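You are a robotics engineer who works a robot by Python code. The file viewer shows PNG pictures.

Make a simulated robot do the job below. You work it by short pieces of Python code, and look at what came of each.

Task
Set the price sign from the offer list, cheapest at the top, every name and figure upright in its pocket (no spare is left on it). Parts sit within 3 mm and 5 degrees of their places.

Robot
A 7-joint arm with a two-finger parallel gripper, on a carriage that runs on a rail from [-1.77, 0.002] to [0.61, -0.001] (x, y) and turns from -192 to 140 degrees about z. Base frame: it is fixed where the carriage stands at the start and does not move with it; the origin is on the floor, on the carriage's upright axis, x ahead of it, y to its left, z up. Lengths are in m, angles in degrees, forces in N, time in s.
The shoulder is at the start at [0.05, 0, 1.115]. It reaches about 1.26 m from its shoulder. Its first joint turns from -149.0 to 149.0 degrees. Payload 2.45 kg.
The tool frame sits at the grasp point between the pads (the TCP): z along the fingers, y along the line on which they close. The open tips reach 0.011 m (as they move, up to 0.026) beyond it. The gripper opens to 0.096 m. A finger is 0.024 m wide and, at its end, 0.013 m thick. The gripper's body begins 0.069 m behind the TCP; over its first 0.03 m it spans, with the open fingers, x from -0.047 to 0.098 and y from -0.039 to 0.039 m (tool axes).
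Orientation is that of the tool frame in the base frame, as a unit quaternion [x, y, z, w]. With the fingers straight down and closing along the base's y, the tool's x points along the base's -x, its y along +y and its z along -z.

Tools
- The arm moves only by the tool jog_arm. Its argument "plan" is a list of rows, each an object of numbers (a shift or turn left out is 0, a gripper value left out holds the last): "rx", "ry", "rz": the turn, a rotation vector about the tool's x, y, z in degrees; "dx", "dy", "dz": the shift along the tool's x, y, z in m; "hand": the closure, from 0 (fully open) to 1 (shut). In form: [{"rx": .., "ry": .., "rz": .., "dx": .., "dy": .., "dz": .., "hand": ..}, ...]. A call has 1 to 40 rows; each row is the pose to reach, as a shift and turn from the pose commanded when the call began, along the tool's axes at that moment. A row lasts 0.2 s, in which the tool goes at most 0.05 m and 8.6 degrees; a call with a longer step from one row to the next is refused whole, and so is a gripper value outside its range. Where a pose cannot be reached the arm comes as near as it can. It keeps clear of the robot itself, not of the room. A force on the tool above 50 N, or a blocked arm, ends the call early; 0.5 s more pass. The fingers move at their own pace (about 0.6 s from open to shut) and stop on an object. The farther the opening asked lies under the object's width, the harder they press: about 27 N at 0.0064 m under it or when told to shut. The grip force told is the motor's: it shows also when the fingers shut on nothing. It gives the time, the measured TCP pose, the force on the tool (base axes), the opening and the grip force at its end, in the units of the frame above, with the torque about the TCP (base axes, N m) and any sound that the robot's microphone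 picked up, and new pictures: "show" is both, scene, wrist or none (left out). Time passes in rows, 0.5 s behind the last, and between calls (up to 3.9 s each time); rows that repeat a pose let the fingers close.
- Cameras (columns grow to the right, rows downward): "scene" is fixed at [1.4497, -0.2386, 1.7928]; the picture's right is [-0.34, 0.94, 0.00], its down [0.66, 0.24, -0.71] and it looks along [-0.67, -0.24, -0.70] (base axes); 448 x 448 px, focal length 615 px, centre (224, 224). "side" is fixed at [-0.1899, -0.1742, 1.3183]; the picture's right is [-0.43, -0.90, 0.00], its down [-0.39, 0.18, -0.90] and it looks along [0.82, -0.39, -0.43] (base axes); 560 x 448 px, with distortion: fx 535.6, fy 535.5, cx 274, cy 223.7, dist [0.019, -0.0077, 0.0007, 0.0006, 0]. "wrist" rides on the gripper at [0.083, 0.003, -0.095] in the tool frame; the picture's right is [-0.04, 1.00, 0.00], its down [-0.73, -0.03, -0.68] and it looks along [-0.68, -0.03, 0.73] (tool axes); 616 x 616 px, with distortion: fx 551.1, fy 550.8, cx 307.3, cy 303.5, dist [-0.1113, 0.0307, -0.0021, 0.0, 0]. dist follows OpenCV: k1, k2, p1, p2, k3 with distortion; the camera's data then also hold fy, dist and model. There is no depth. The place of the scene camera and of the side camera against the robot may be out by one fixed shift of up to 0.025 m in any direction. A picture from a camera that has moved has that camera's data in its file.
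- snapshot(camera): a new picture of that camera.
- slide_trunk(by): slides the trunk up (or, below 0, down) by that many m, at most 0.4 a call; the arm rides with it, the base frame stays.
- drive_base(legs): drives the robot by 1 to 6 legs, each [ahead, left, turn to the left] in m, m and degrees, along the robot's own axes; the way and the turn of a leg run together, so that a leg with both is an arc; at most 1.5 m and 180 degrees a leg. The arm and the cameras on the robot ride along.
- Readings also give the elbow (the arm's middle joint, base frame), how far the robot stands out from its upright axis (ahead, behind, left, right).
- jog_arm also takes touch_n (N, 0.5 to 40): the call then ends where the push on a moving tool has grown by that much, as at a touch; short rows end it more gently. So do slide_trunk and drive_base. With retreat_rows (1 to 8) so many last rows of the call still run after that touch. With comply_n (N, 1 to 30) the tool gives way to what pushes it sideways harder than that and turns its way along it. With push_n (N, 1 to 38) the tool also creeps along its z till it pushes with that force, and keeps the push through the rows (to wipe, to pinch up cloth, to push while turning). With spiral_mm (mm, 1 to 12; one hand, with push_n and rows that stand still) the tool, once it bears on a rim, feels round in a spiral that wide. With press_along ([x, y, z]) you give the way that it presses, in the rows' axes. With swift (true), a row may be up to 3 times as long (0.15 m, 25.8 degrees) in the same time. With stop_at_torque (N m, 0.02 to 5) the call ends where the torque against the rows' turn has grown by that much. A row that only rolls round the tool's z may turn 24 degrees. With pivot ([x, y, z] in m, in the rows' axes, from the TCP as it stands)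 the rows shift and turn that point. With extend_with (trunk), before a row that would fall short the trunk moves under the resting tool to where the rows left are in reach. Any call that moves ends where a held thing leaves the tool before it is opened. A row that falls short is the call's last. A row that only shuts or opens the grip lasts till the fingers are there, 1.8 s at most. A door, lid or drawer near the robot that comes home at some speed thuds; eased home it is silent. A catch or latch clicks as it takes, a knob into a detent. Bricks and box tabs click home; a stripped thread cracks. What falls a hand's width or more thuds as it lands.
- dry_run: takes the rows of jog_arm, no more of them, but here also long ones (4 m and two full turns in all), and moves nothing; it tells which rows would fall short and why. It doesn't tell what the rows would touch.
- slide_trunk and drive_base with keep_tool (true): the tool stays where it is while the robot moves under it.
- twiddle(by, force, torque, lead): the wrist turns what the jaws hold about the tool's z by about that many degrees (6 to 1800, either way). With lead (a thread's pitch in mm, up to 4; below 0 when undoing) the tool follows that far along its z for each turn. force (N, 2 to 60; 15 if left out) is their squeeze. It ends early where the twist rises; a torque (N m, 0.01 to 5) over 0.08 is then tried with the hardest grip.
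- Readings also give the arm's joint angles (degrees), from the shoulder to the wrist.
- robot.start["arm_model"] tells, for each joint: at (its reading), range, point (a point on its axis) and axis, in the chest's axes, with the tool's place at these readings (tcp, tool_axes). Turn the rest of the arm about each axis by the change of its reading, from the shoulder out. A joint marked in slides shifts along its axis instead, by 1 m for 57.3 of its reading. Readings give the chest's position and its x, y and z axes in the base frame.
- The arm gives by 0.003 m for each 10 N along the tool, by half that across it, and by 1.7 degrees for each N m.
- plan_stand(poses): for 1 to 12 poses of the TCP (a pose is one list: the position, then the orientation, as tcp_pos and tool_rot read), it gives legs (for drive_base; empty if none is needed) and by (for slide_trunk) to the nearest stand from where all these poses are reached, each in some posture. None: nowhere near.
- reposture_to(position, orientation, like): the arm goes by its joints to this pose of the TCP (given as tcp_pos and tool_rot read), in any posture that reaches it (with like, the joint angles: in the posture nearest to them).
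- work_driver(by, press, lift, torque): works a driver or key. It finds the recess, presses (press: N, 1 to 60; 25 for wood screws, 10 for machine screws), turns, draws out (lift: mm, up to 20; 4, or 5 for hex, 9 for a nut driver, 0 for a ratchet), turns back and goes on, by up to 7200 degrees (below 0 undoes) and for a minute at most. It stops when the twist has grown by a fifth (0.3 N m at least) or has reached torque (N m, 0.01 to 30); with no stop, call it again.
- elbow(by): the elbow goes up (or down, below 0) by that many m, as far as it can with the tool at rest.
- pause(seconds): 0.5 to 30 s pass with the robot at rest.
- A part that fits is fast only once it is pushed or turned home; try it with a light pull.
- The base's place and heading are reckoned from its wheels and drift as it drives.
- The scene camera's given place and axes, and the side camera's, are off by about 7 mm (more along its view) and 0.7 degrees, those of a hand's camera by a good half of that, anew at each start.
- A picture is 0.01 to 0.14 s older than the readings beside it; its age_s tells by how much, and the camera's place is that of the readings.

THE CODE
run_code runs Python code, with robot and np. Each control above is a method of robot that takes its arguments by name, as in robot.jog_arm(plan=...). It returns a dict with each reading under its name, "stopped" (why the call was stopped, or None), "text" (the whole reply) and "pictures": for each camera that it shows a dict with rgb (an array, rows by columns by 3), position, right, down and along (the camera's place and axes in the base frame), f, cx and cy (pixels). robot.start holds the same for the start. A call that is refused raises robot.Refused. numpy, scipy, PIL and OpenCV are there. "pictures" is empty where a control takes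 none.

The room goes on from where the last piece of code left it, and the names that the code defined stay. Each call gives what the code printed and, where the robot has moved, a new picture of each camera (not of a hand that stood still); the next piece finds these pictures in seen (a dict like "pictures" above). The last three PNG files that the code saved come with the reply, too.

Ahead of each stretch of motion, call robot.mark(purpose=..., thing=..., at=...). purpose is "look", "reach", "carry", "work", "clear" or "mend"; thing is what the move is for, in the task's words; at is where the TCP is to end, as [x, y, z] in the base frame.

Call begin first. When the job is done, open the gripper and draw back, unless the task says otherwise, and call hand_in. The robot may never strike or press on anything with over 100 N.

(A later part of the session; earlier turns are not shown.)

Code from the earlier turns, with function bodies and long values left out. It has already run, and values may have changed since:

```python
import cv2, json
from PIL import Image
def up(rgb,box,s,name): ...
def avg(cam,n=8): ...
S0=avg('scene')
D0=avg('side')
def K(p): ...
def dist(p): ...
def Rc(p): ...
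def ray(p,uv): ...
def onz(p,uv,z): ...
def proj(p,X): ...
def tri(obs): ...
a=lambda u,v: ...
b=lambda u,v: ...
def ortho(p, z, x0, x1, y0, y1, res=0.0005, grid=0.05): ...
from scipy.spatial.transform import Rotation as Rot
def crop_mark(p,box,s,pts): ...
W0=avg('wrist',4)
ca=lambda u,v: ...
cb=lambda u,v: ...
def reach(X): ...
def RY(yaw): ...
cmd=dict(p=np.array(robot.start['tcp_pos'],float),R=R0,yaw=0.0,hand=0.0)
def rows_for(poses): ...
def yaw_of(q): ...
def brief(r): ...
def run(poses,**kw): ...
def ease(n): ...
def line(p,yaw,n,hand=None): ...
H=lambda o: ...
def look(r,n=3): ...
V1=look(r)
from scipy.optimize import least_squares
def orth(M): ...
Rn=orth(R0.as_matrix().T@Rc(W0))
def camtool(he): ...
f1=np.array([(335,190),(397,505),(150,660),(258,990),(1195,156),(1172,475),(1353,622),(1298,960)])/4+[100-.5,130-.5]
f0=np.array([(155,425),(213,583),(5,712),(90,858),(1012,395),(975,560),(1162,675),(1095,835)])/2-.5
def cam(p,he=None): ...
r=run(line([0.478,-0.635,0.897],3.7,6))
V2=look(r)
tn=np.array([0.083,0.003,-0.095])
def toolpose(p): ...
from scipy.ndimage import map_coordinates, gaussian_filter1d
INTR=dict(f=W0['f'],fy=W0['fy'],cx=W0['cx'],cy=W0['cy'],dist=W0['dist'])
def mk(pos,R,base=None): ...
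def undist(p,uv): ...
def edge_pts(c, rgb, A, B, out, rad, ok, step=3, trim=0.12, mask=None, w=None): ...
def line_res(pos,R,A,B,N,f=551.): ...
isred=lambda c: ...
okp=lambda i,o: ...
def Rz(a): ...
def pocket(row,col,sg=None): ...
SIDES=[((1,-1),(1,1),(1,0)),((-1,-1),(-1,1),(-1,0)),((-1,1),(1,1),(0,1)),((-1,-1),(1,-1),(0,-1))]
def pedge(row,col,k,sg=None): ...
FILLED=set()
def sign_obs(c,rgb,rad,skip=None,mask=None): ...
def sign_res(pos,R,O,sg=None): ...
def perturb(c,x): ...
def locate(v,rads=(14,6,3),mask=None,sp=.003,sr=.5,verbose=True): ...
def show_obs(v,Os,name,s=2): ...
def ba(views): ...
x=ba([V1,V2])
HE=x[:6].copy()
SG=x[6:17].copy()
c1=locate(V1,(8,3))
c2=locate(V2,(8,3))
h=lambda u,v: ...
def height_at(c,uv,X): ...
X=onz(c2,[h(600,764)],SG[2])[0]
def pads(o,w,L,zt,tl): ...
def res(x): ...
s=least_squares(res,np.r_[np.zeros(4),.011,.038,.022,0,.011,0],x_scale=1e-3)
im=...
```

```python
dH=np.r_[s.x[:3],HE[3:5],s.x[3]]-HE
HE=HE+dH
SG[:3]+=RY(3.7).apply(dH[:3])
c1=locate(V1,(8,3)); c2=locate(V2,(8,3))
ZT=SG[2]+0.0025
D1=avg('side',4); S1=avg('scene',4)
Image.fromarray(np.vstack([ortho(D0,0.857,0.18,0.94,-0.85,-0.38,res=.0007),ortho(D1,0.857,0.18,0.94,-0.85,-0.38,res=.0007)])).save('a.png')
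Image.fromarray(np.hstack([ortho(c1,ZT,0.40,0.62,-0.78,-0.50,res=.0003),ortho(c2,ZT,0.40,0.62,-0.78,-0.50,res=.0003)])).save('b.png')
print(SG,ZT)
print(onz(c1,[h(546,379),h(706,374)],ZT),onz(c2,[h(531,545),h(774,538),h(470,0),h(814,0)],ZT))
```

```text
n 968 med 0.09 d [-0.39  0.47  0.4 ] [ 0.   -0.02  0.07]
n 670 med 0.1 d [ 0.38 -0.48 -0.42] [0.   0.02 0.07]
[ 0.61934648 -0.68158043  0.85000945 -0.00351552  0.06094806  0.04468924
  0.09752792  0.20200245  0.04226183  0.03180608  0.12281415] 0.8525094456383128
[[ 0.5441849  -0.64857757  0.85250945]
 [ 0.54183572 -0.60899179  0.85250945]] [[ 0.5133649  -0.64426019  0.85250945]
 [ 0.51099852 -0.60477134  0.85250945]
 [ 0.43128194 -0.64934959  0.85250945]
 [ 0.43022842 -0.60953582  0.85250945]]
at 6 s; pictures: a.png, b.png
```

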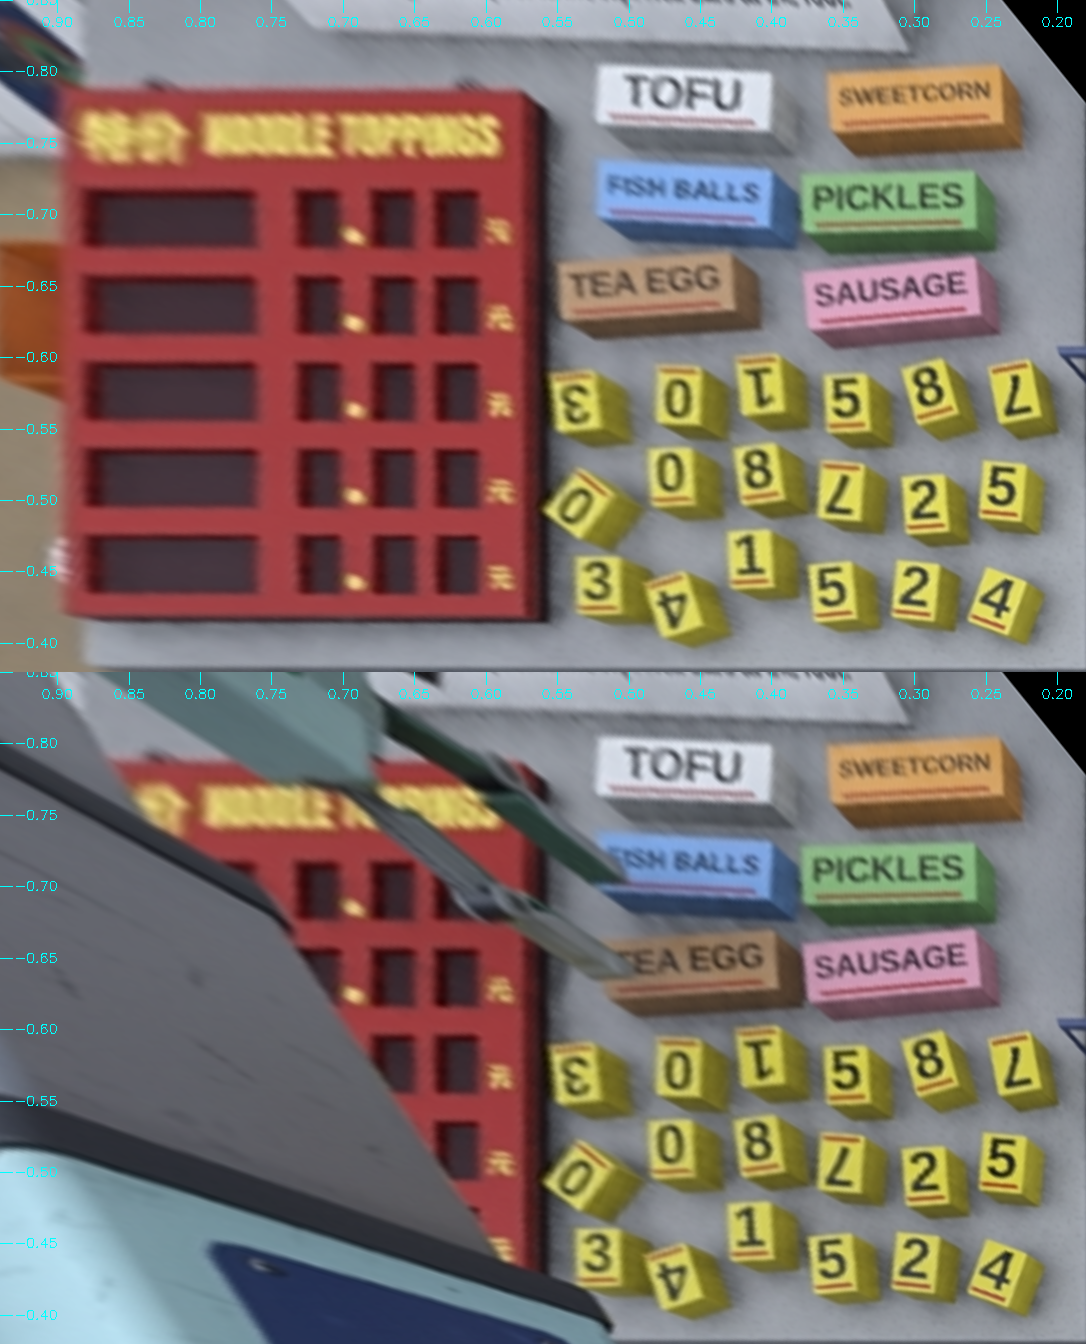

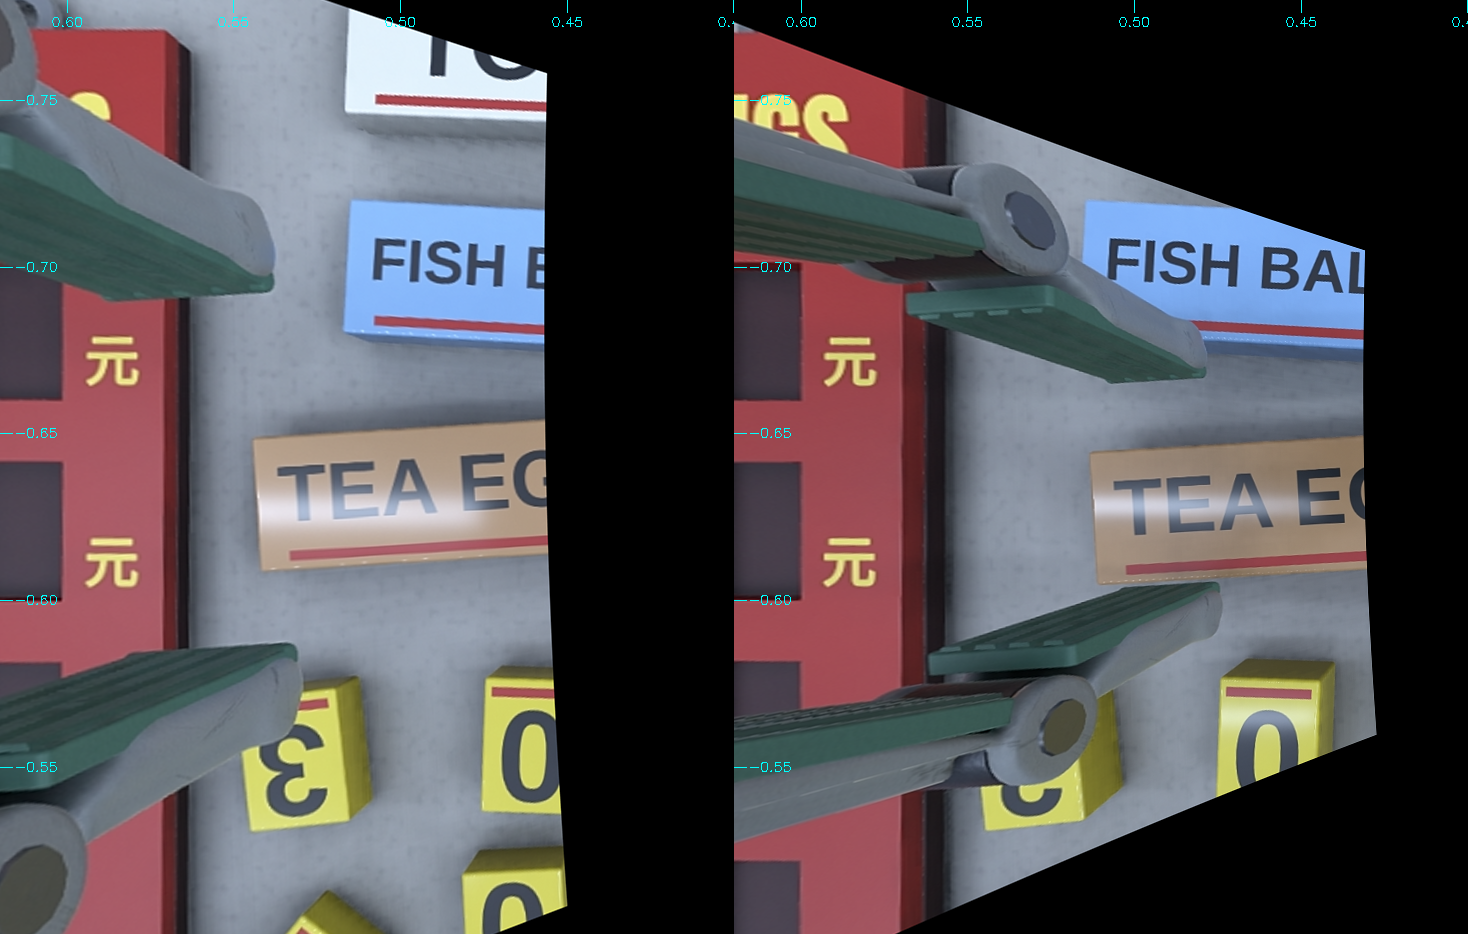

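```python
# rough places from the top-down view of the side camera (px in that view, yaw; 180 = upside down)
raw={'TEA':(900,496,3.5),'FISH':(953,367,-2.5),'TOFU':(952,229,-2),'PICK':(1239,377,1),'SAUS':(1242,505,4.5),'CORN':(1277,232,2),
'3a':(797,657,186),'0a':(942,647,178),'1a':(1058,634,185),'5a':(1179,659,0),'8a':(1297,645,16),'7a':(1414,642,187),
'0b':(803,801,142),'0c':(932,763,2),'8b':(1056,759,6),'7b':(1170,783,176),'2a':(1289,802,3),'5b':(1398,783,-4),
'3b':(828,916,0),'4a':(935,942,196),'1b':(1044,878,2),'5c':(1159,924,5),'2b':(1276,923,-4),'4b':(1388,940,-21)}
isname=lambda k:k[0].isalpha()
uvD={k:proj(D0,[[0.94-u*.0005,-0.9+v*.0005,.855]])[0] for k,(u,v,_) in raw.items()}
# fixed cameras: start from hand-picked pocket corners, then edges
def pre(c,pix,z=.855):
    uv=proj(c,[[0.94-u*.0005,-0.9+v*.0005,z] for u,v in pix])
    X=[pedge(0,0,0)[0],pedge(0,3,1)[0],pedge(4,3,1)[1],pedge(4,0,0)[1]]
    s=least_squares(lambda x:np.r_[(proj(mk(*perturb(c,x),c),X)-uv).ravel()/.5,(x[:3]-[-.01,.017,-.005])/.007,x[3:]/np.radians(.7)],np.zeros(6),x_scale=1e-3)
    return mk(*perturb(c,s.x),c)
Dc=pre(D0,[(108,360),(662,363),(663,929),(112,927)]); Sc=pre(S0,[(104,352),(661,352),(659,921),(104,920)])
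PART={k:np.r_[onz(Dc,[uvD[k]],ZT)[0,:2],np.radians(raw[k][2])] for k in raw}
DIM=np.array([0.0297,0.1205,0.040,ZT,0.8378])   # figure w, name w, h, top z, table z
def tedge(k,e,pose,dim=None,z=None):
    dim=DIM if dim is None else dim
    hw=np.array([dim[1] if isname(k) else dim[0],dim[2]])/2; a_,b_,o=SIDES[e%4]; R=Rz(pose[2])
    c=np.r_[pose[:2],(dim[3] if z is None else z)-(dim[3]-dim[4])*(e>=4)]
    return c+R@np.r_[hw*a_,0],c+R@np.r_[hw*b_,0],R@np.r_[o,0]
def topcol(c,rgb,k,pose,z=None):
    hw=np.array([DIM[1] if isname(k) else DIM[0],DIM[2]])/2
    g=np.array([[i,j,0] for i in np.linspace(-.85,.85,15) for j in np.linspace(-.85,.85,15)])*np.r_[hw,0]
    u=proj(c,g@Rz(pose[2]).T+np.r_[pose[:2],DIM[3] if z is None else z]).round().astype(int)
    u=u[(u[:,0]>=0)&(u[:,1]>=0)&(u[:,0]<rgb.shape[1])&(u[:,1]<rgb.shape[0])]
    cs=rgb[u[:,1],u[:,0]].astype(float); o=np.argsort(cs.sum(1)); return np.median(cs[o[int(len(o)*.4):int(len(o)*.85)+1]],0)
def tile_obs(c,rgb,k,pose,rad,z=None,mask=None,tol=55,step=3):
    tc=topcol(c,rgb,k,pose,z); O=[]
    ok=lambda i,o:np.linalg.norm(i-tc)<tol and np.linalg.norm(o-tc)>np.linalg.norm(i-tc)+15
    for e in range(4):
        uv=edge_pts(c,rgb,*tedge(k,e,pose,z=z),rad,ok,mask=mask,step=step,trim=.08)
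        if len(uv)>=2: O.append((e,uv,undist(c,uv)))
    return O
def tile_res(pos,R,k,pose,O,dim=None,z=None):
    return np.concatenate([line_res(pos,R,*tedge(k,e,pose,dim,z)[:2],N) for e,uv,N in O]) if O else np.zeros(0)
def fit_tile(c,rgb,k,pose,rads,z=None,mask=None,**kw):
    p0=np.array(pose)
    for rad in rads:
        O=tile_obs(c,rgb,k,pose,rad,z,mask,**kw)
        s=least_squares(lambda p:np.r_[tile_res(c['position'],Rc(c),k,p,O,z=z),(p-p0)/[.01,.01,.3]],pose,x_scale=[1e-3,1e-3,.03],loss='cauchy',f_scale=.7); pose=s.x
    return pose,O,s.fun[:-3]
allO=[]
for k in PART:
    PART[k],O,f=fit_tile(Dc,D0['rgb'],k,PART[k],(1.5,1),step=1.5,tol=80); allO+=O
    print(k,np.round(PART[k][:2],4),np.round(np.degrees(PART[k][2]),1),len(f),np.round(np.median(abs(f)),2))
show_obs(D0,allO+sign_obs(Dc,D0['rgb'],1.5),'a.png',4); Image.open('a.png').crop((640,680,2200,1660)).save('a.png')
```

```text
TEA [ 0.48  -0.632] 3.4 89 0.34
FISH [ 0.4528 -0.6972] -3.3 90 0.36
TOFU [ 0.4527 -0.7661] -2.2 66 0.29
PICK [ 0.3082 -0.6915] 1.3 117 0.36
SAUS [ 0.3063 -0.627 ] 5.5 117 0.4
CORN [ 0.2892 -0.7639] 2.9 121 0.39
3a [ 0.5306 -0.5514] 186.4 39 0.4
0a [ 0.4577 -0.5549] 177.9 42 0.29
1a [ 0.3997 -0.5623] 185.1 46 0.21
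5a [ 0.3387 -0.5495] 2.2 45 0.27
8a [ 0.2799 -0.5576] 15.8 52 0.25
7a [ 0.22   -0.5571] 190.8 57 0.26
0b [ 0.5278 -0.4793] 142.8 36 0.38
0c [ 0.463  -0.4978] 2.8 44 0.33
8b [ 0.4011 -0.4996] 8.0 43 0.28
7b [ 0.3434 -0.4873] 176.1 51 0.32
2a [ 0.2834 -0.4784] 4.3 52 0.25
5b [ 0.2289 -0.4878] -5.1 58 0.29
3b [ 0.5151 -0.4214] 0.9 44 0.38
4a [ 0.4618 -0.4081] 197.2 46 0.33
1b [ 0.4073 -0.4397] 3.5 49 0.28
5c [ 0.3492 -0.417 ] 5.4 53 0.31
2b [ 0.2906 -0.4176] -5.8 57 0.26
4b [ 0.2328 -0.4102] -19.9 62 0.28
at 6 s; pictures: a.png
```

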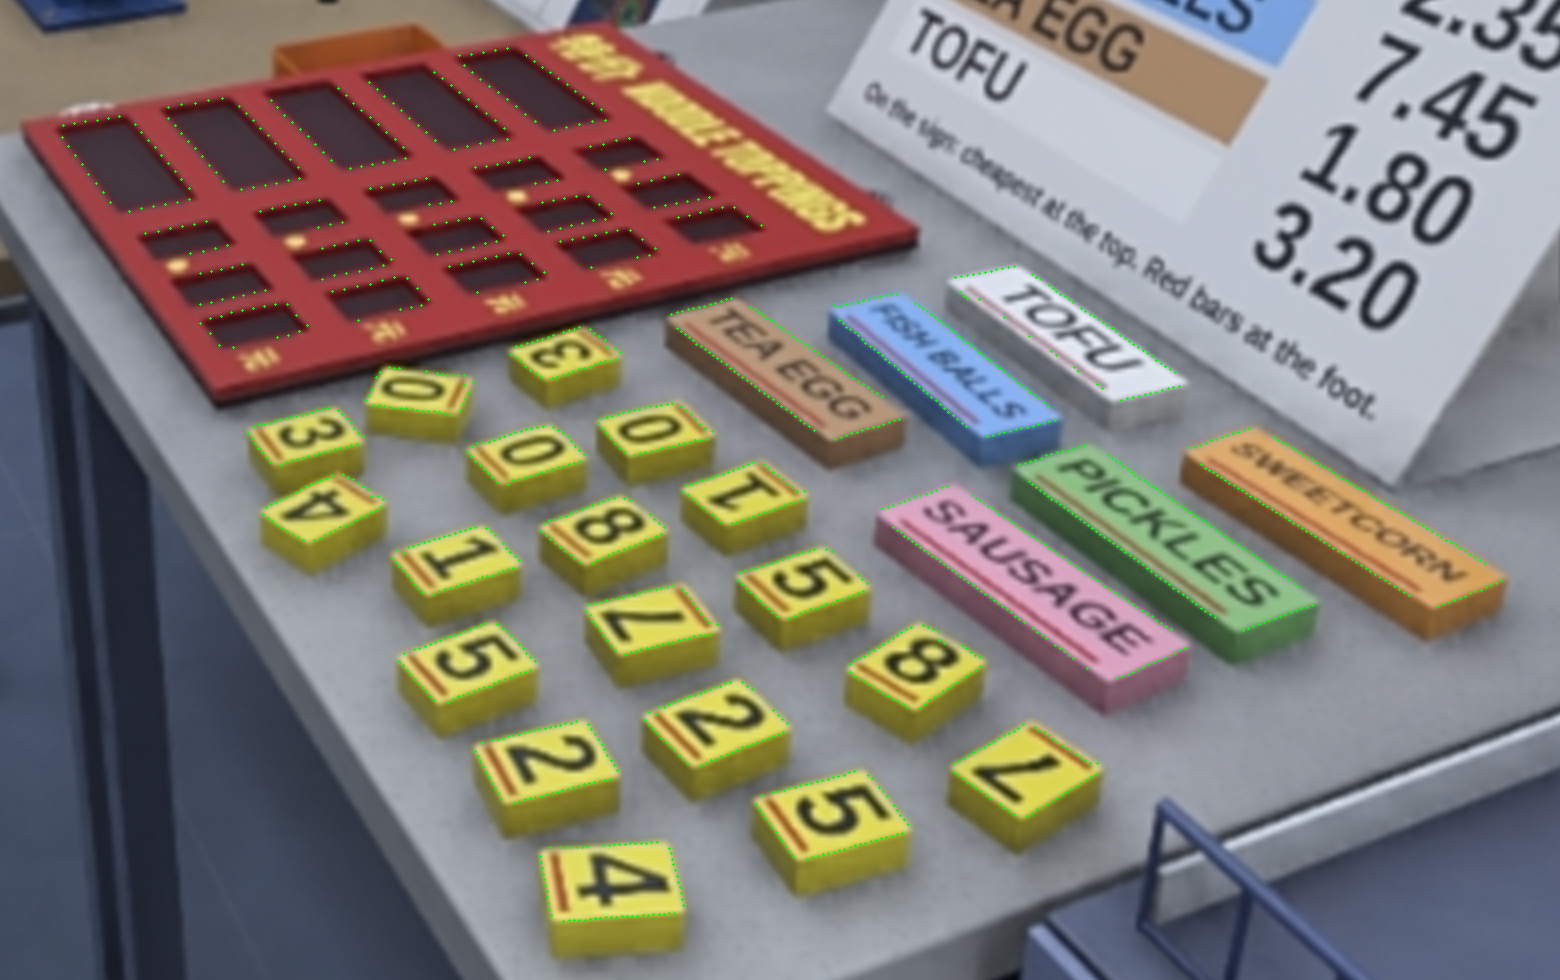

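```python
keys=list(PART)
OD={k:tile_obs(Dc,D0['rgb'],k,PART[k],1,step=1.5,tol=80) for k in keys}
OS={}
for k in keys:
    p,OS[k],f=fit_tile(Sc,S0['rgb'],k,PART[k],(1.5,.75),step=1.5,tol=110)
OW={}
for k in ('TEA','FISH','TOFU','3a','0a','0b','0c'):
    p,O,f=fit_tile(c1,V1['rgb'],k,PART[k]+[.002,0,0],(5,2)); OW[k]=O; print(k,np.round((p-PART[k])*[1e3,1e3,57.3],1),len(f),np.round(np.median(abs(f)),2))
sD=sign_obs(Dc,D0['rgb'],1.5); sS=sign_obs(Sc,S0['rgb'],1.5)
def res(x):
    d=perturb(Dc,x[:6]); s_=perturb(Sc,x[6:12]); dim=np.r_[x[12:16],DIM[4]]; ps=x[16:].reshape(-1,3)
    o=[sign_res(*d,sD),sign_res(*s_,sS)]
    for k,p in zip(keys,ps):
        o+=[tile_res(*d,k,p,OD[k],dim),tile_res(*s_,k,p,OS[k],dim)*.6]
        if k in OW: o.append(tile_res(c1['position'],Rc(c1),k,p,OW[k],dim))
    return np.concatenate(o)
s=least_squares(res,np.r_[np.zeros(12),DIM[:4],np.ravel([PART[k] for k in keys])],x_scale='jac',loss='soft_l1',f_scale=.4,max_nfev=15)
print(np.round(s.x[:16]*1e3,2),np.median(abs(s.fun)))
Dc=mk(*perturb(Dc,s.x[:6]),Dc); Sc=mk(*perturb(Sc,s.x[6:12]),Sc)
for k,p in zip(keys,s.x[16:].reshape(-1,3)):
    print(k,np.round(p[:2],4),np.round(np.degrees(p[2]),1),np.round((p-PART[k])*[1e3,1e3,57.3],1)); PART[k]=p.copy()
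DIMFIT=s.x[12:16].copy()
```

```text
TEA [ 2.8 -0.5  0.2] 111 0.31
FISH [3.  0.2 0.1] 86 0.09
TOFU [ 3.   2.4 -0.4] 52 0.06
3a [ 1.6 -0.8 -0.4] 68 0.13
0a [ 2.6 -1.4  0.3] 67 0.08
0b [ 2.6 -1.2 -1.3] 44 0.1
0c [ 2.6 -1.   0.1] 39 0.07
[ 3.3000e-01 -0.0000e+00  4.0000e-02  2.1000e-01 -8.0000e-02  4.1000e-01
  2.8000e-01 -1.0000e-01  4.2000e-01 -3.0000e-02  2.6000e-01 -4.1000e-01
  3.0580e+01  1.2266e+02  4.0080e+01  8.5206e+02] 0.18926156868136546
TEA [ 0.482  -0.6325] 3.5 [ 2.  -0.5  0.1]
FISH [ 0.455  -0.6971] -3.1 [2.2 0.1 0.2]
TOFU [ 0.4549 -0.7644] -1.8 [2.2 1.7 0.4]
PICK [ 0.3098 -0.6917] 1.3 [ 1.6 -0.2 -0. ]
SAUS [ 0.3079 -0.6271] 5.3 [ 1.6 -0.1 -0.2]
CORN [ 0.2908 -0.7642] 2.9 [ 1.5 -0.3  0. ]
3a [ 0.5327 -0.552 ] 186.4 [ 2.1 -0.6 -0. ]
0a [ 0.4599 -0.5562] 178.2 [ 2.3 -1.2  0.3]
1a [ 0.401  -0.5624] 184.9 [ 1.2 -0.1 -0.2]
5a [ 0.3398 -0.5495] 2.4 [ 1.1 -0.   0.2]
8a [ 0.2809 -0.5576] 15.7 [ 1.  -0.1 -0.1]
7a [ 0.2209 -0.5571] 190.9 [ 0.9 -0.1  0.1]
0b [ 0.5303 -0.4801] 141.5 [ 2.5 -0.7 -1.3]
0c [ 0.4646 -0.4986] 2.6 [ 1.6 -0.8 -0.2]
8b [ 0.4023 -0.4997] 7.9 [ 1.1 -0.1 -0. ]
7b [ 0.3445 -0.4871] 176.1 [ 1.2  0.2 -0. ]
2a [ 0.2845 -0.4785] 4.2 [ 1.  -0.1 -0.1]
5b [ 0.2298 -0.4878] -5.2 [ 0.9 -0.  -0.1]
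3b [ 0.5165 -0.4212] 1.1 [1.4 0.3 0.3]
4a [ 0.463  -0.4079] 197.5 [1.2 0.2 0.2]
1b [ 0.4085 -0.4396] 3.5 [1.2 0.1 0. ]
5c [ 0.3502 -0.4168] 5.3 [ 1.1  0.2 -0.1]
2b [ 0.2916 -0.4176] -5.9 [ 1.   0.1 -0.1]
4b [ 0.2338 -0.4102] -20.0 [ 0.9 -0.  -0.1]
at 6 s; pictures: none, as the robot has not moved
```

```python
DIM[3]=0.8522
PART['TEA']=np.array([0.4515,-0.6281,np.radians(3.45)])
for k in ('TEA','0a','FISH','3a'):
    p,O,f=fit_tile(c2,V2['rgb'],k,PART[k],(5,2)); print(k,np.round(p*[1e3,1e3,57.3],1),len(f),np.round(np.median(abs(f)),2))
    for e,uv,N in O:
        X=(onz(c2,uv,DIM[3])-np.r_[p[:2],0])@Rz(p[2]); print('  ',e,len(uv),np.round(np.median(X[:,e//2])*1e3,2))
    if k=='TEA': PART[k]=p
Image.fromarray(ortho(c2,DIM[3],0.425,0.52,-0.655,-0.535,res=.0001,grid=.01)).save('a.png')
Image.fromarray(ortho(Dc,DIM[3],0.22,0.38,-0.79,-0.52,res=.0002,grid=.02)).save('b.png')
```

```text
TEA [ 452.6 -628.     3.7] 103 0.4
   0 24 60.29
   2 36 19.94
   3 43 -19.89
0a [ 460.1 -555.7  177.7] 79 0.33
   0 27 14.95
   1 36 -14.92
   2 16 20.0
FISH [ 455.8 -697.    -3.4] 65 0.08
   0 19 60.24
   2 28 20.0
   3 18 -19.99
3a [ 531.8 -550.3  202. ] 12 0.43
   0 3 14.96
   1 4 -15.02
   2 5 20.04
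at 6 s; pictures: a.png, b.png
```

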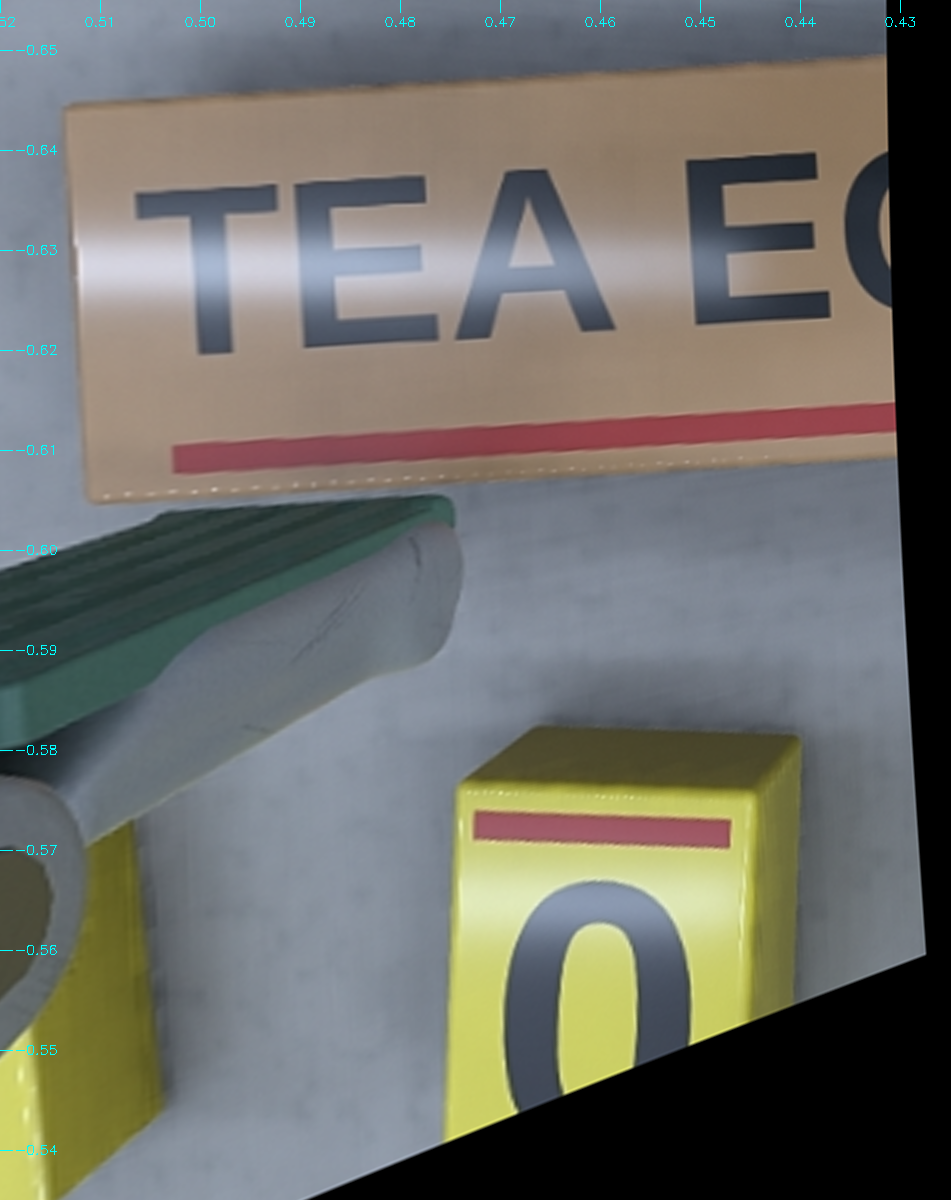

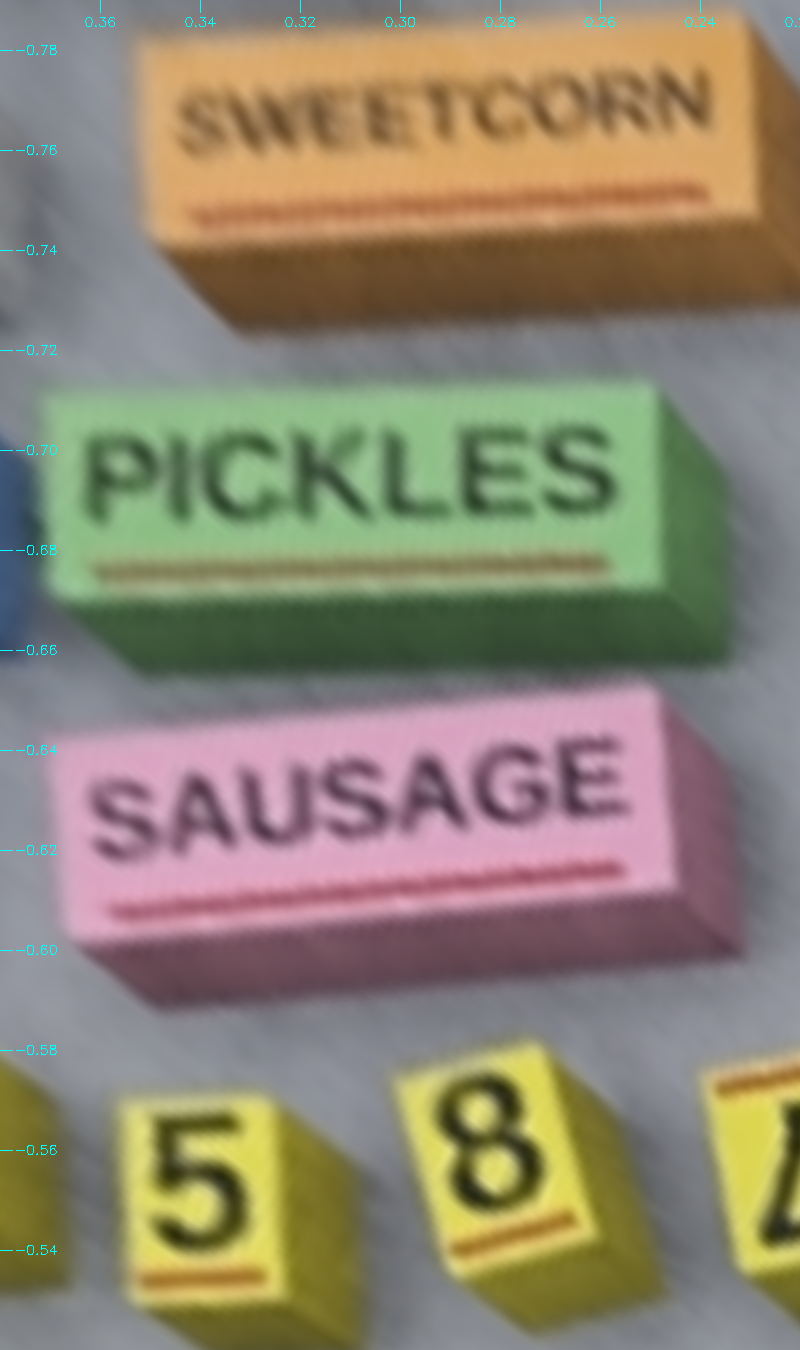

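```python
DIM[:3]=[0.030,0.121,0.040]
def vis_tool(v):
    pos,R=v['fit']; c=camtool(HE); Rt=R@Rc(c).T; return pos-Rt@c['position'],Rt
print(vis_tool(V2)[0],cmd['p'])
def swoop(p,yaw,n,hand=None,frac=.65):
    # sideways part is done early, the end is straight down
    p=np.array(p,float); t=np.arange(1,n+1)/n; sm=lambda t:t*t*(3-2*t)
    return [(np.r_[cmd['p'][:2]+(p-cmd['p'])[:2]*a_,cmd['p'][2]+(p[2]-cmd['p'][2])*b_],cmd['yaw']+(yaw-cmd['yaw'])*a_,hand) for a_,b_ in zip(sm(np.minimum(1,t/frac)),sm(t**1.3))]
ZG=0.8708
g=np.array([0.4527,-0.6279,ZG])
robot.mark(purpose='reach',thing='TEA EGG name',at=g.tolist())
r=run(swoop(g,3.6,7)+[(g,3.6,H(0.033))])
V3=look(r); c3=locate(V3); print(vis_tool(V3)[0])
```

```text
[ 0.47736844 -0.63506298  0.89701813] [ 0.478 -0.635  0.897]
t 8.2 stop None | tcp [0.4518, -0.6296, 0.8713] err mm [-0.9 -1.7  0.5] rpy [ 0.11 -0.23  3.67] F [-0.5, 0.1, -0.2] M [-0.02, -0.01, 0.0] open 0.04 grip 17.9 j [57.5, 87.9, 8.2, 8.2, 0.2, -87.8, -61.2] chest z 1.1153 []
n 200 med 0.11 d [ 0.44  1.4  -1.38] [0.02 0.01 0.07]
[ 0.45221999 -0.62839279  0.86994348]
at 8 s; pictures: scene, wrist, side
```

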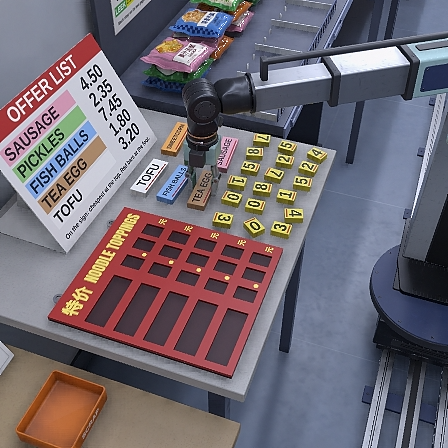

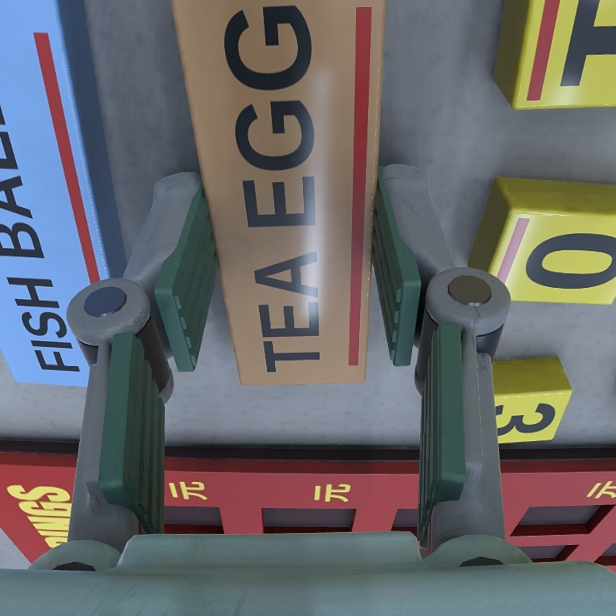

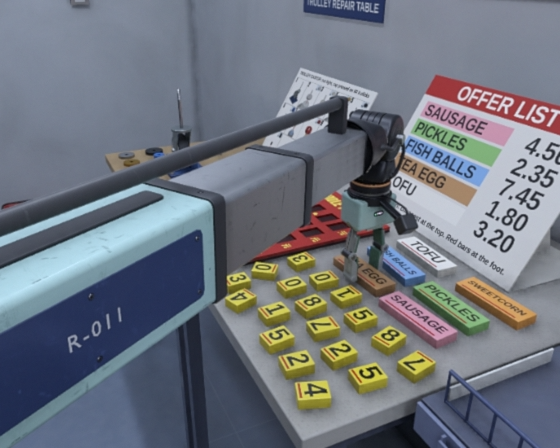

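```python
BAR=dict(y=0.0155,t=0.0029,n=0.1035,d=0.0256)
def bedge(k,e,pose,z):
    hw=np.array([BAR['n'] if isname(k) else BAR['d'],BAR['t']])/2; a_,b_,o=SIDES[e]; R=Rz(pose[2]); c=np.r_[pose[:2],z]+R@[0,BAR['y'],0]
    return c+R@np.r_[hw*a_,0],c+R@np.r_[hw*b_,0],R@np.r_[o,0]
okb=lambda i,o:(i[0]-i[1])>18 and o[1]>i[1]+15
def bar_obs(c,rgb,k,pose,z,rad,mask=None):
    O=[]
    for e in range(4):
        uv=edge_pts(c,rgb,*bedge(k,e,pose,z),rad,okb,step=1.2 if e<2 else 4,trim=.28 if e<2 else .08,w=(0,1,0),mask=mask)
        if len(uv)>=2: O.append((e,uv,undist(c,uv)))
    return O
def fit_part(c,rgb,k,pose,z,rads=(6,3,2),sz=.0005,mask=None):
    x=np.r_[pose,z]; x0=x.copy(); pos,R=c['position'],Rc(c)
    for rad in rads:
        O=tile_obs(c,rgb,k,x[:3],rad,x[3],mask); B=bar_obs(c,rgb,k,x[:3],x[3],rad,mask)
        def res(x):
            return np.concatenate([tile_res(pos,R,k,x[:3],O,z=x[3])*.5]+[line_res(pos,R,*bedge(k,e,x[:3],x[3])[:2],N)*(2 if e<2 else 1) for e,uv,N in B]+[(x-x0)/[.01,.01,.3,sz]])
        s=least_squares(res,x,x_scale=[1e-3,1e-3,.03,1e-3],loss='soft_l1',f_scale=.5); x=s.x
    return x,O,B,s.fun[:-4]
x,O,B,f=fit_part(c3,V3['rgb'],'TEA',PART['TEA'],DIM[3],sz=1e-5)
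print(x*[1e3,1e3,57.3,1e3],np.median(abs(f)))
for nm,OO in (('outline',O),('bar',B)):
    for e,uv,N in OO:
        X=(onz(c3,uv,x[3])-np.r_[x[:2],0])@Rz(x[2]); print(nm,e,len(uv),np.round(np.median(X[:,e//2])*1e3,2),np.round(np.polyfit(X[:,1-e//2],X[:,e//2],1)[0]*57.3,2))
t,Rt=vis_tool(V3); print('in hand',Rt.T@(np.r_[x[:2],x[3]]-t)*1e3,yaw_of(Rot.from_matrix(Rt).as_quat()))
show_obs(V3,O+B+V3['O'],'a.png')
```

```text
[ 452.07964456 -627.98073494    3.34992931  852.20021223] 0.1730720289709304
outline 0 41 60.58 -0.26
outline 2 41 19.67 0.14
outline 3 38 -20.13 -0.38
bar 0 7 51.73 -1.12
bar 2 60 16.99 0.03
bar 3 60 14.06 0.02
in hand [ 0.1626367   0.40880807 17.74315043] [ 0.03684259 -0.15829209  3.6794258 ]
at 8 s; pictures: a.png
```

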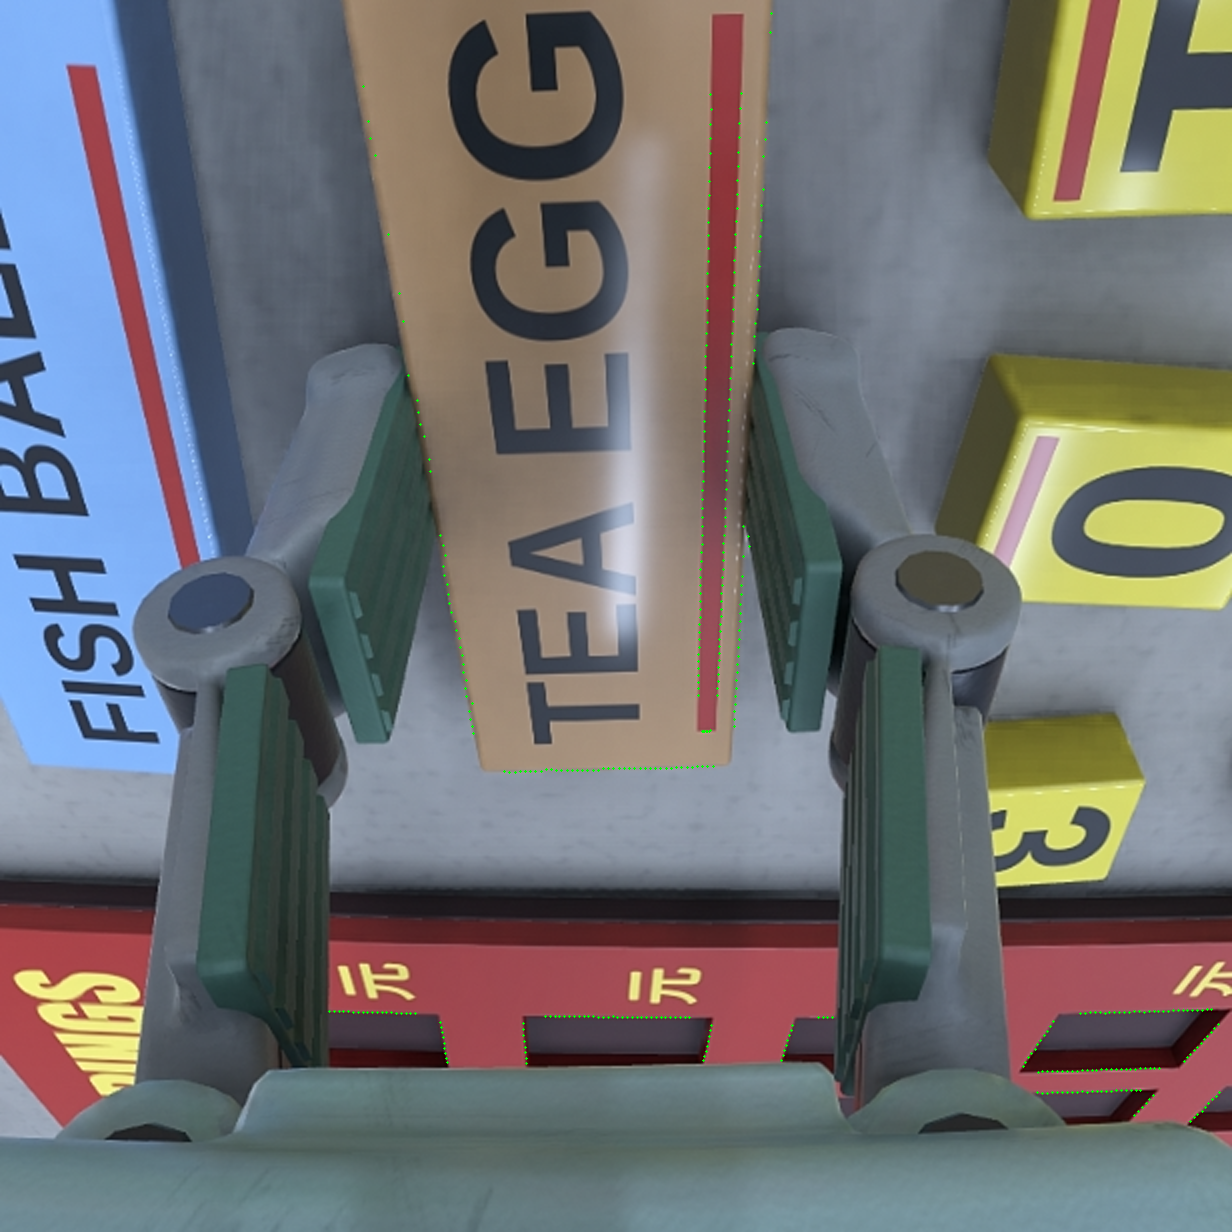

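```python
sm=lambda t:(lambda u:u*u*(3-2*u))(np.clip(t,0,1))
def arch(p,yaw,zc,hand=None,start=None,nup=4,ndn=4,lead=1.3,tail=1.3,hand_from=3):
    p0,y0=(cmd['p'],cmd['yaw']) if start is None else start
    p=np.array(p,float); D=np.linalg.norm((p-p0)[:2]); A=abs(yaw-y0); ramp=2.5
    nh=max(D/0.043,A/8.2,2.5)+ramp; n=int(np.ceil(nh+lead+tail)); nh=n-lead-tail
    tt=np.linspace(0,nh,400); v=sm(tt/ramp)*sm((nh-tt)/ramp); S=np.cumsum(v); S/=S[-1]
    out=[]
    for i in range(1,n+1):
        s=np.interp(i-lead,tt,S); z=p0[2]+(zc-p0[2])*sm(i/nup)+(p[2]-zc)*sm((i-(n-ndn))/ndn)
        out.append((np.r_[p0[:2]+(p-p0)[:2]*s,z],y0+(yaw-y0)*s,hand if i>=hand_from else None))
    return out
def inhand(v,x):
    t,Rt=vis_tool(v); return Rt.T@(np.r_[x[:2],x[3]]-t), np.degrees(x[2])-yaw_of(Rot.from_matrix(Rt).as_quat())[2]
IH=inhand(V3,x)
ZH=0.8885
tg=np.r_[pocket(0,0)[:2]+[.0005,0],ZH]
robot.mark(purpose='carry',thing='TEA EGG name',at=[tg[0],tg[1],0.877])
r=run(arch(tg,0.1,0.92))
V4=look(r); c4=locate(V4); print(vis_tool(V4)[0])
show_obs(V4,V4['O'],'a.png')
```

```text
t 11.6 stop None | tcp [0.8211, -0.6825, 0.8884] err mm [-0.7 -0.2 -0.1] rpy [-0.11 -0.11  0.34] F [0.0, 0.6, -0.5] M [-0.01, -0.04, 0.01] open 0.04 grip 26.6 j [41.5, 89.5, 16.3, 16.3, -0.1, -89.3, -41.8] chest z 1.1153 []
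n 84 med 0.05 d [ 5.92 -0.36 -1.57] [-0.08 -0.15  0.01]
[ 0.82684239 -0.68374206  0.88740655]
at 12 s; pictures: scene, wrist, side, a.png
```

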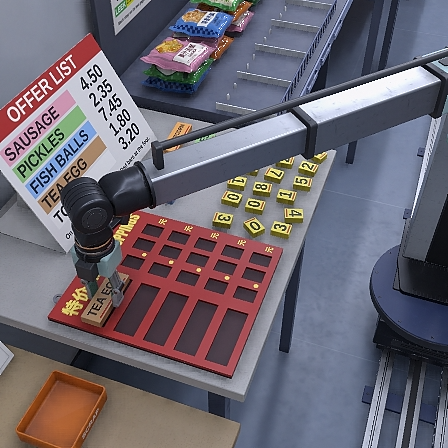

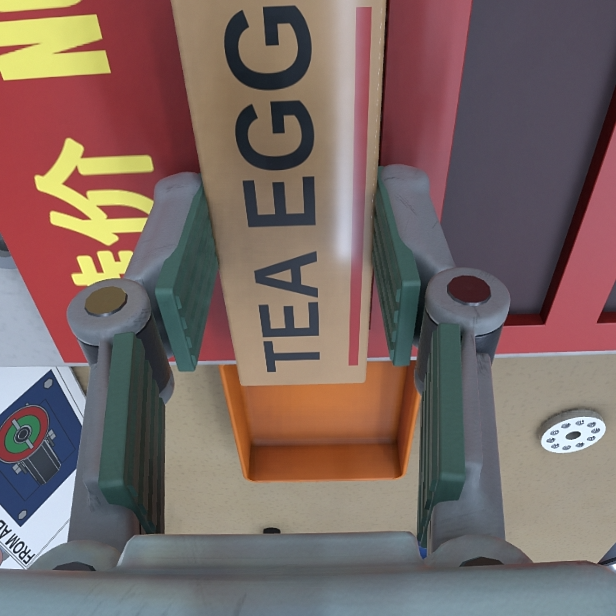

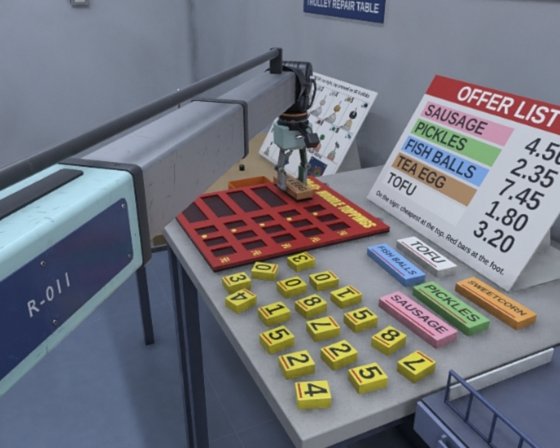

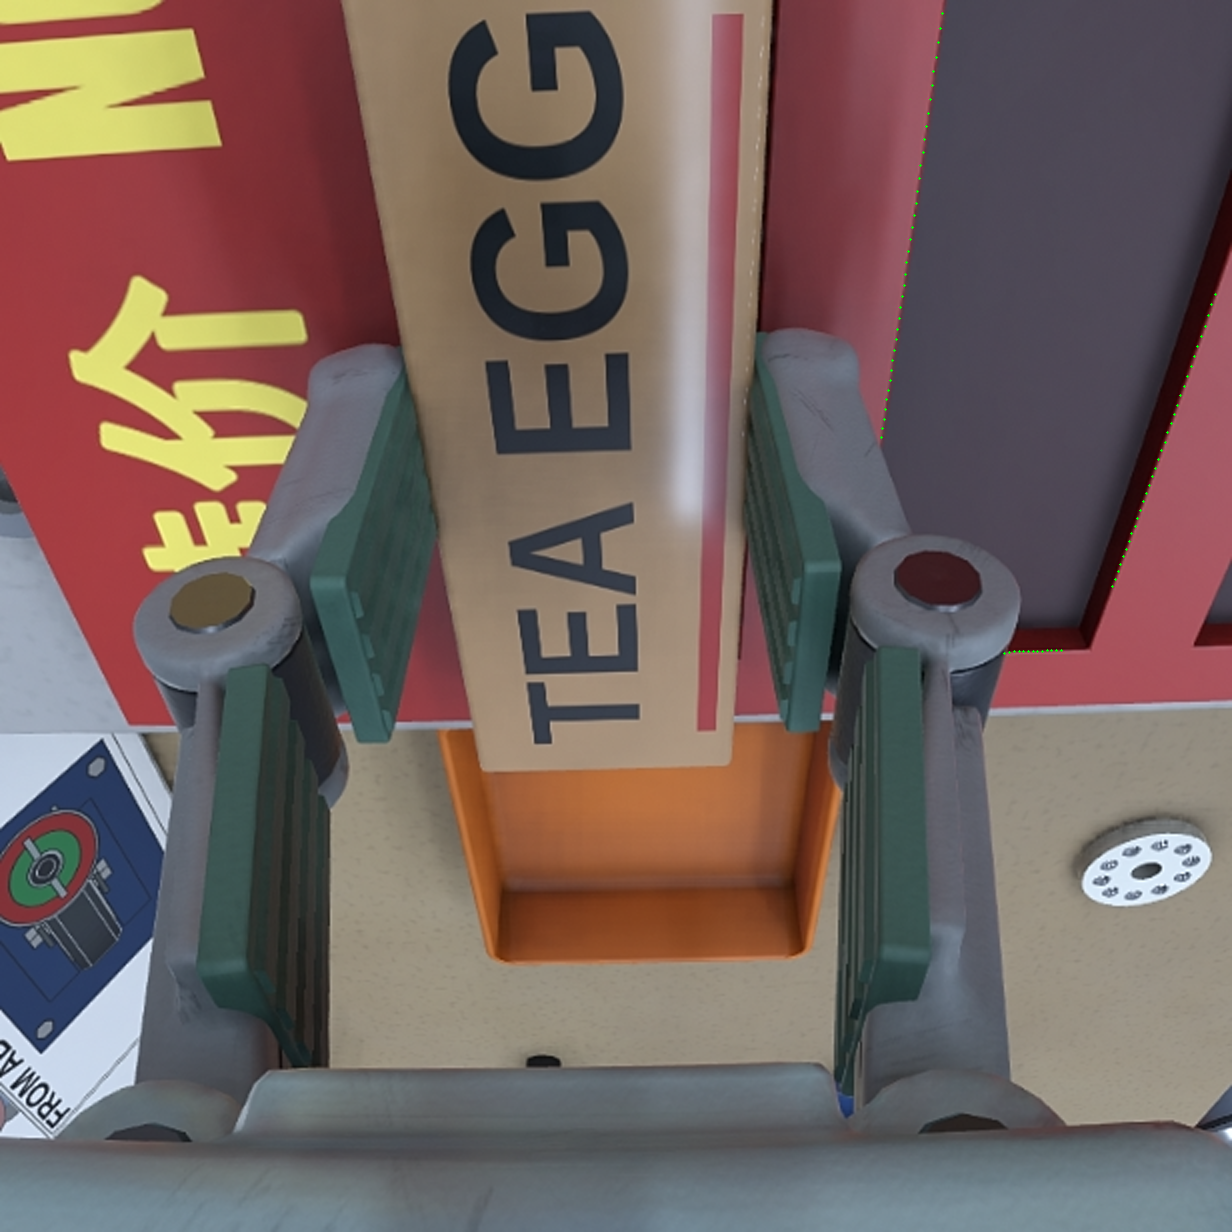

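```python
def fixed_sign(c,rgb):
    O=sign_obs(c,rgb,2)
    def res(x):
        sg=SG.copy(); sg[[0,1,3]]+=x; return sign_res(c['position'],Rc(c),O,sg)
    s=least_squares(res,np.zeros(3),x_scale=1e-3,loss='soft_l1',f_scale=.4); return np.round(s.x*[1e3,1e3,57.3],2),len(s.fun)
D1=avg('side',4); S1=avg('scene',4)
print(fixed_sign(Dc,D0['rgb']),fixed_sign(Dc,D1['rgb']),fixed_sign(Sc,S0['rgb']),fixed_sign(Sc,S1['rgb']))
# outer edges join the model: +x, -x, +y, -y
SG=np.r_[SG[:11],0.2780,-0.0480,0.2795,-0.0915]
def pedge(row,col,k,sg=None):
    sg=SG if sg is None else sg; R=Rz(sg[3]); a_,b_,o=SIDES[k]
    if row<0:
        c=sg[:3]+R@[(sg[11]+sg[12])/2,(sg[13]+sg[14])/2,0]; hw=np.array([sg[11]-sg[12],sg[13]-sg[14]])/2
        A=c+R@np.r_[hw*a_,0]; B=c+R@np.r_[hw*b_,0]
        return A+(B-A)*col/6,A+(B-A)*(col+1)/6,R@np.r_[o,0]
    c=pocket(row,col,sg); hw=np.array([(sg[10] if col==0 else sg[9])/2,sg[8]/2])
    return c+R@np.r_[hw*a_,0],c+R@np.r_[hw*b_,0],R@np.r_[o,0]
oko=lambda i,o:isred(i) and (o[0]<i[0]-35 and o[0]>1.3*o[1] or (o[1]>120 and o[2]>105 and abs(o[0]-o[1])<22))
def sign_obs(c,rgb,rad,skip=None,mask=None):
    O=[]; skip=FILLED if skip is None else skip
    for row in range(-1,5):
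        for col in range(6 if row<0 else 4):
            if (row,col) in skip: continue
            for k in range(4):
                A,B,o=pedge(row,col,k)
                if row<0:
                    if rgb.shape[0]!=616: continue
                    vis=(c['position']-A)@o>0
                    uv=edge_pts(c,rgb,A,B,o,rad,oko,step=4,trim=.04,mask=mask,w=(-1,-.3,-.3) if vis else (0,1,.5))
                else: uv=edge_pts(c,rgb,A,B,o,rad,okp,mask=mask,w=(1,0.3,0.3),trim=.07)
                if len(uv)>=3: O.append(((row,col,k),uv,undist(c,uv)))
    return O
V4['skip']={(0,0)}
for v in (V1,V2,V3,V4): locate(v)
def ba(views,sp=.0008):
    c0=[mk(*v['fit']) for v in views]; n=6+len(SG)
    def res(x):
        he=x[:6]; sg=x[6:n]; o=[(he[:3]-HE[:3])/.0005,(he[3:]-HE[3:])/np.radians(.4),[(sg[4]-.061)/.001],(sg[11:]-SG[11:])/.005]
        for i,v in enumerate(views):
            pos,R=perturb(c0[i],x[n+6*i:n+6+6*i]); c=cam(v,he)
            rr=sign_res(pos,R,v['O'],sg); o+=[np.sign(rr)*np.sqrt(2*(np.sqrt(1+(rr/.3)**2)-1))*.5,(pos-c['position'])/sp,Rot.from_matrix(R@orth(Rc(c)).T).as_rotvec()/np.radians(.07)]
        return np.concatenate(o)
    s=least_squares(res,np.r_[HE,SG,np.zeros(6*len(views))],x_scale=1e-3,max_nfev=25)
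    sd=np.sqrt(np.diag(np.linalg.inv(s.jac.T@s.jac)))
    print('HE',np.round(s.x[:3]*1e3,2),np.round(np.degrees(s.x[3:6]),2)); print('SG',np.round(s.x[6:n]*1e3,2),np.round(sd[6:n]*1e3,2))
    for i,v in enumerate(views):
        pos,R=perturb(c0[i],s.x[n+6*i:n+6+6*i]); c=cam(v,s.x[:6]); print(i,np.round((pos-c['position'])*1e3,2),np.round(Rot.from_matrix(R@orth(Rc(c)).T).as_rotvec(degrees=True),2),np.round(np.median(abs(sign_res(pos,R,v['O'],s.x[6:n]))),2))
    return s.x
np.set_printoptions(suppress=True,linewidth=200)
xb=ba([V1,V2,V3,V4])
show_obs(V4,V4['O'],'a.png')
```

```text
(array([0.48, 0.07, 0.03]), 308) (array([0.35, 0.23, 0.01]), 253) (array([-0.16, -0.08,  0.07]), 519) (array([-0.15, -0.08,  0.07]), 465)
n 1150 med 0.17 d [-0.97  0.54  0.61] [-0.01 -0.04  0.06]
n 806 med 0.27 d [-0.54  0.06 -1.1 ] [-0.05 -0.17 -0.02]
n 312 med 0.29 d [-0.7   1.84 -3.97] [-0.02 -0.57  0.  ]
n 165 med 0.11 d [ 4.96 -0.19 -1.21] [-0.15 -0.25 -0.14]
HE [-4.    3.43  1.16] [-0.19 -0.13 -0.03]
SG [ 615.71 -681.1   852.8    -2.68   60.06   44.     96.05  199.08   41.68   31.3   121.18  274.04  -45.99  275.09  -89.88] [0.75 0.73 0.77 2.47 0.15 0.12 0.25 0.5  0.11 0.09 0.34 0.69 0.12 0.71 0.25]
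0 [-0.87  0.09 -0.27] [ 0.01 -0.03  0.03] 0.1
1 [ 0.02 -0.91  0.34] [0.02 0.02 0.02] 0.1
2 [ 0.48  0.86 -0.03] [0.02 0.05 0.03] 0.11
3 [ 0.39 -0.04 -0.03] [-0.06 -0.04 -0.08] 0.09
at 12 s; pictures: a.png
```

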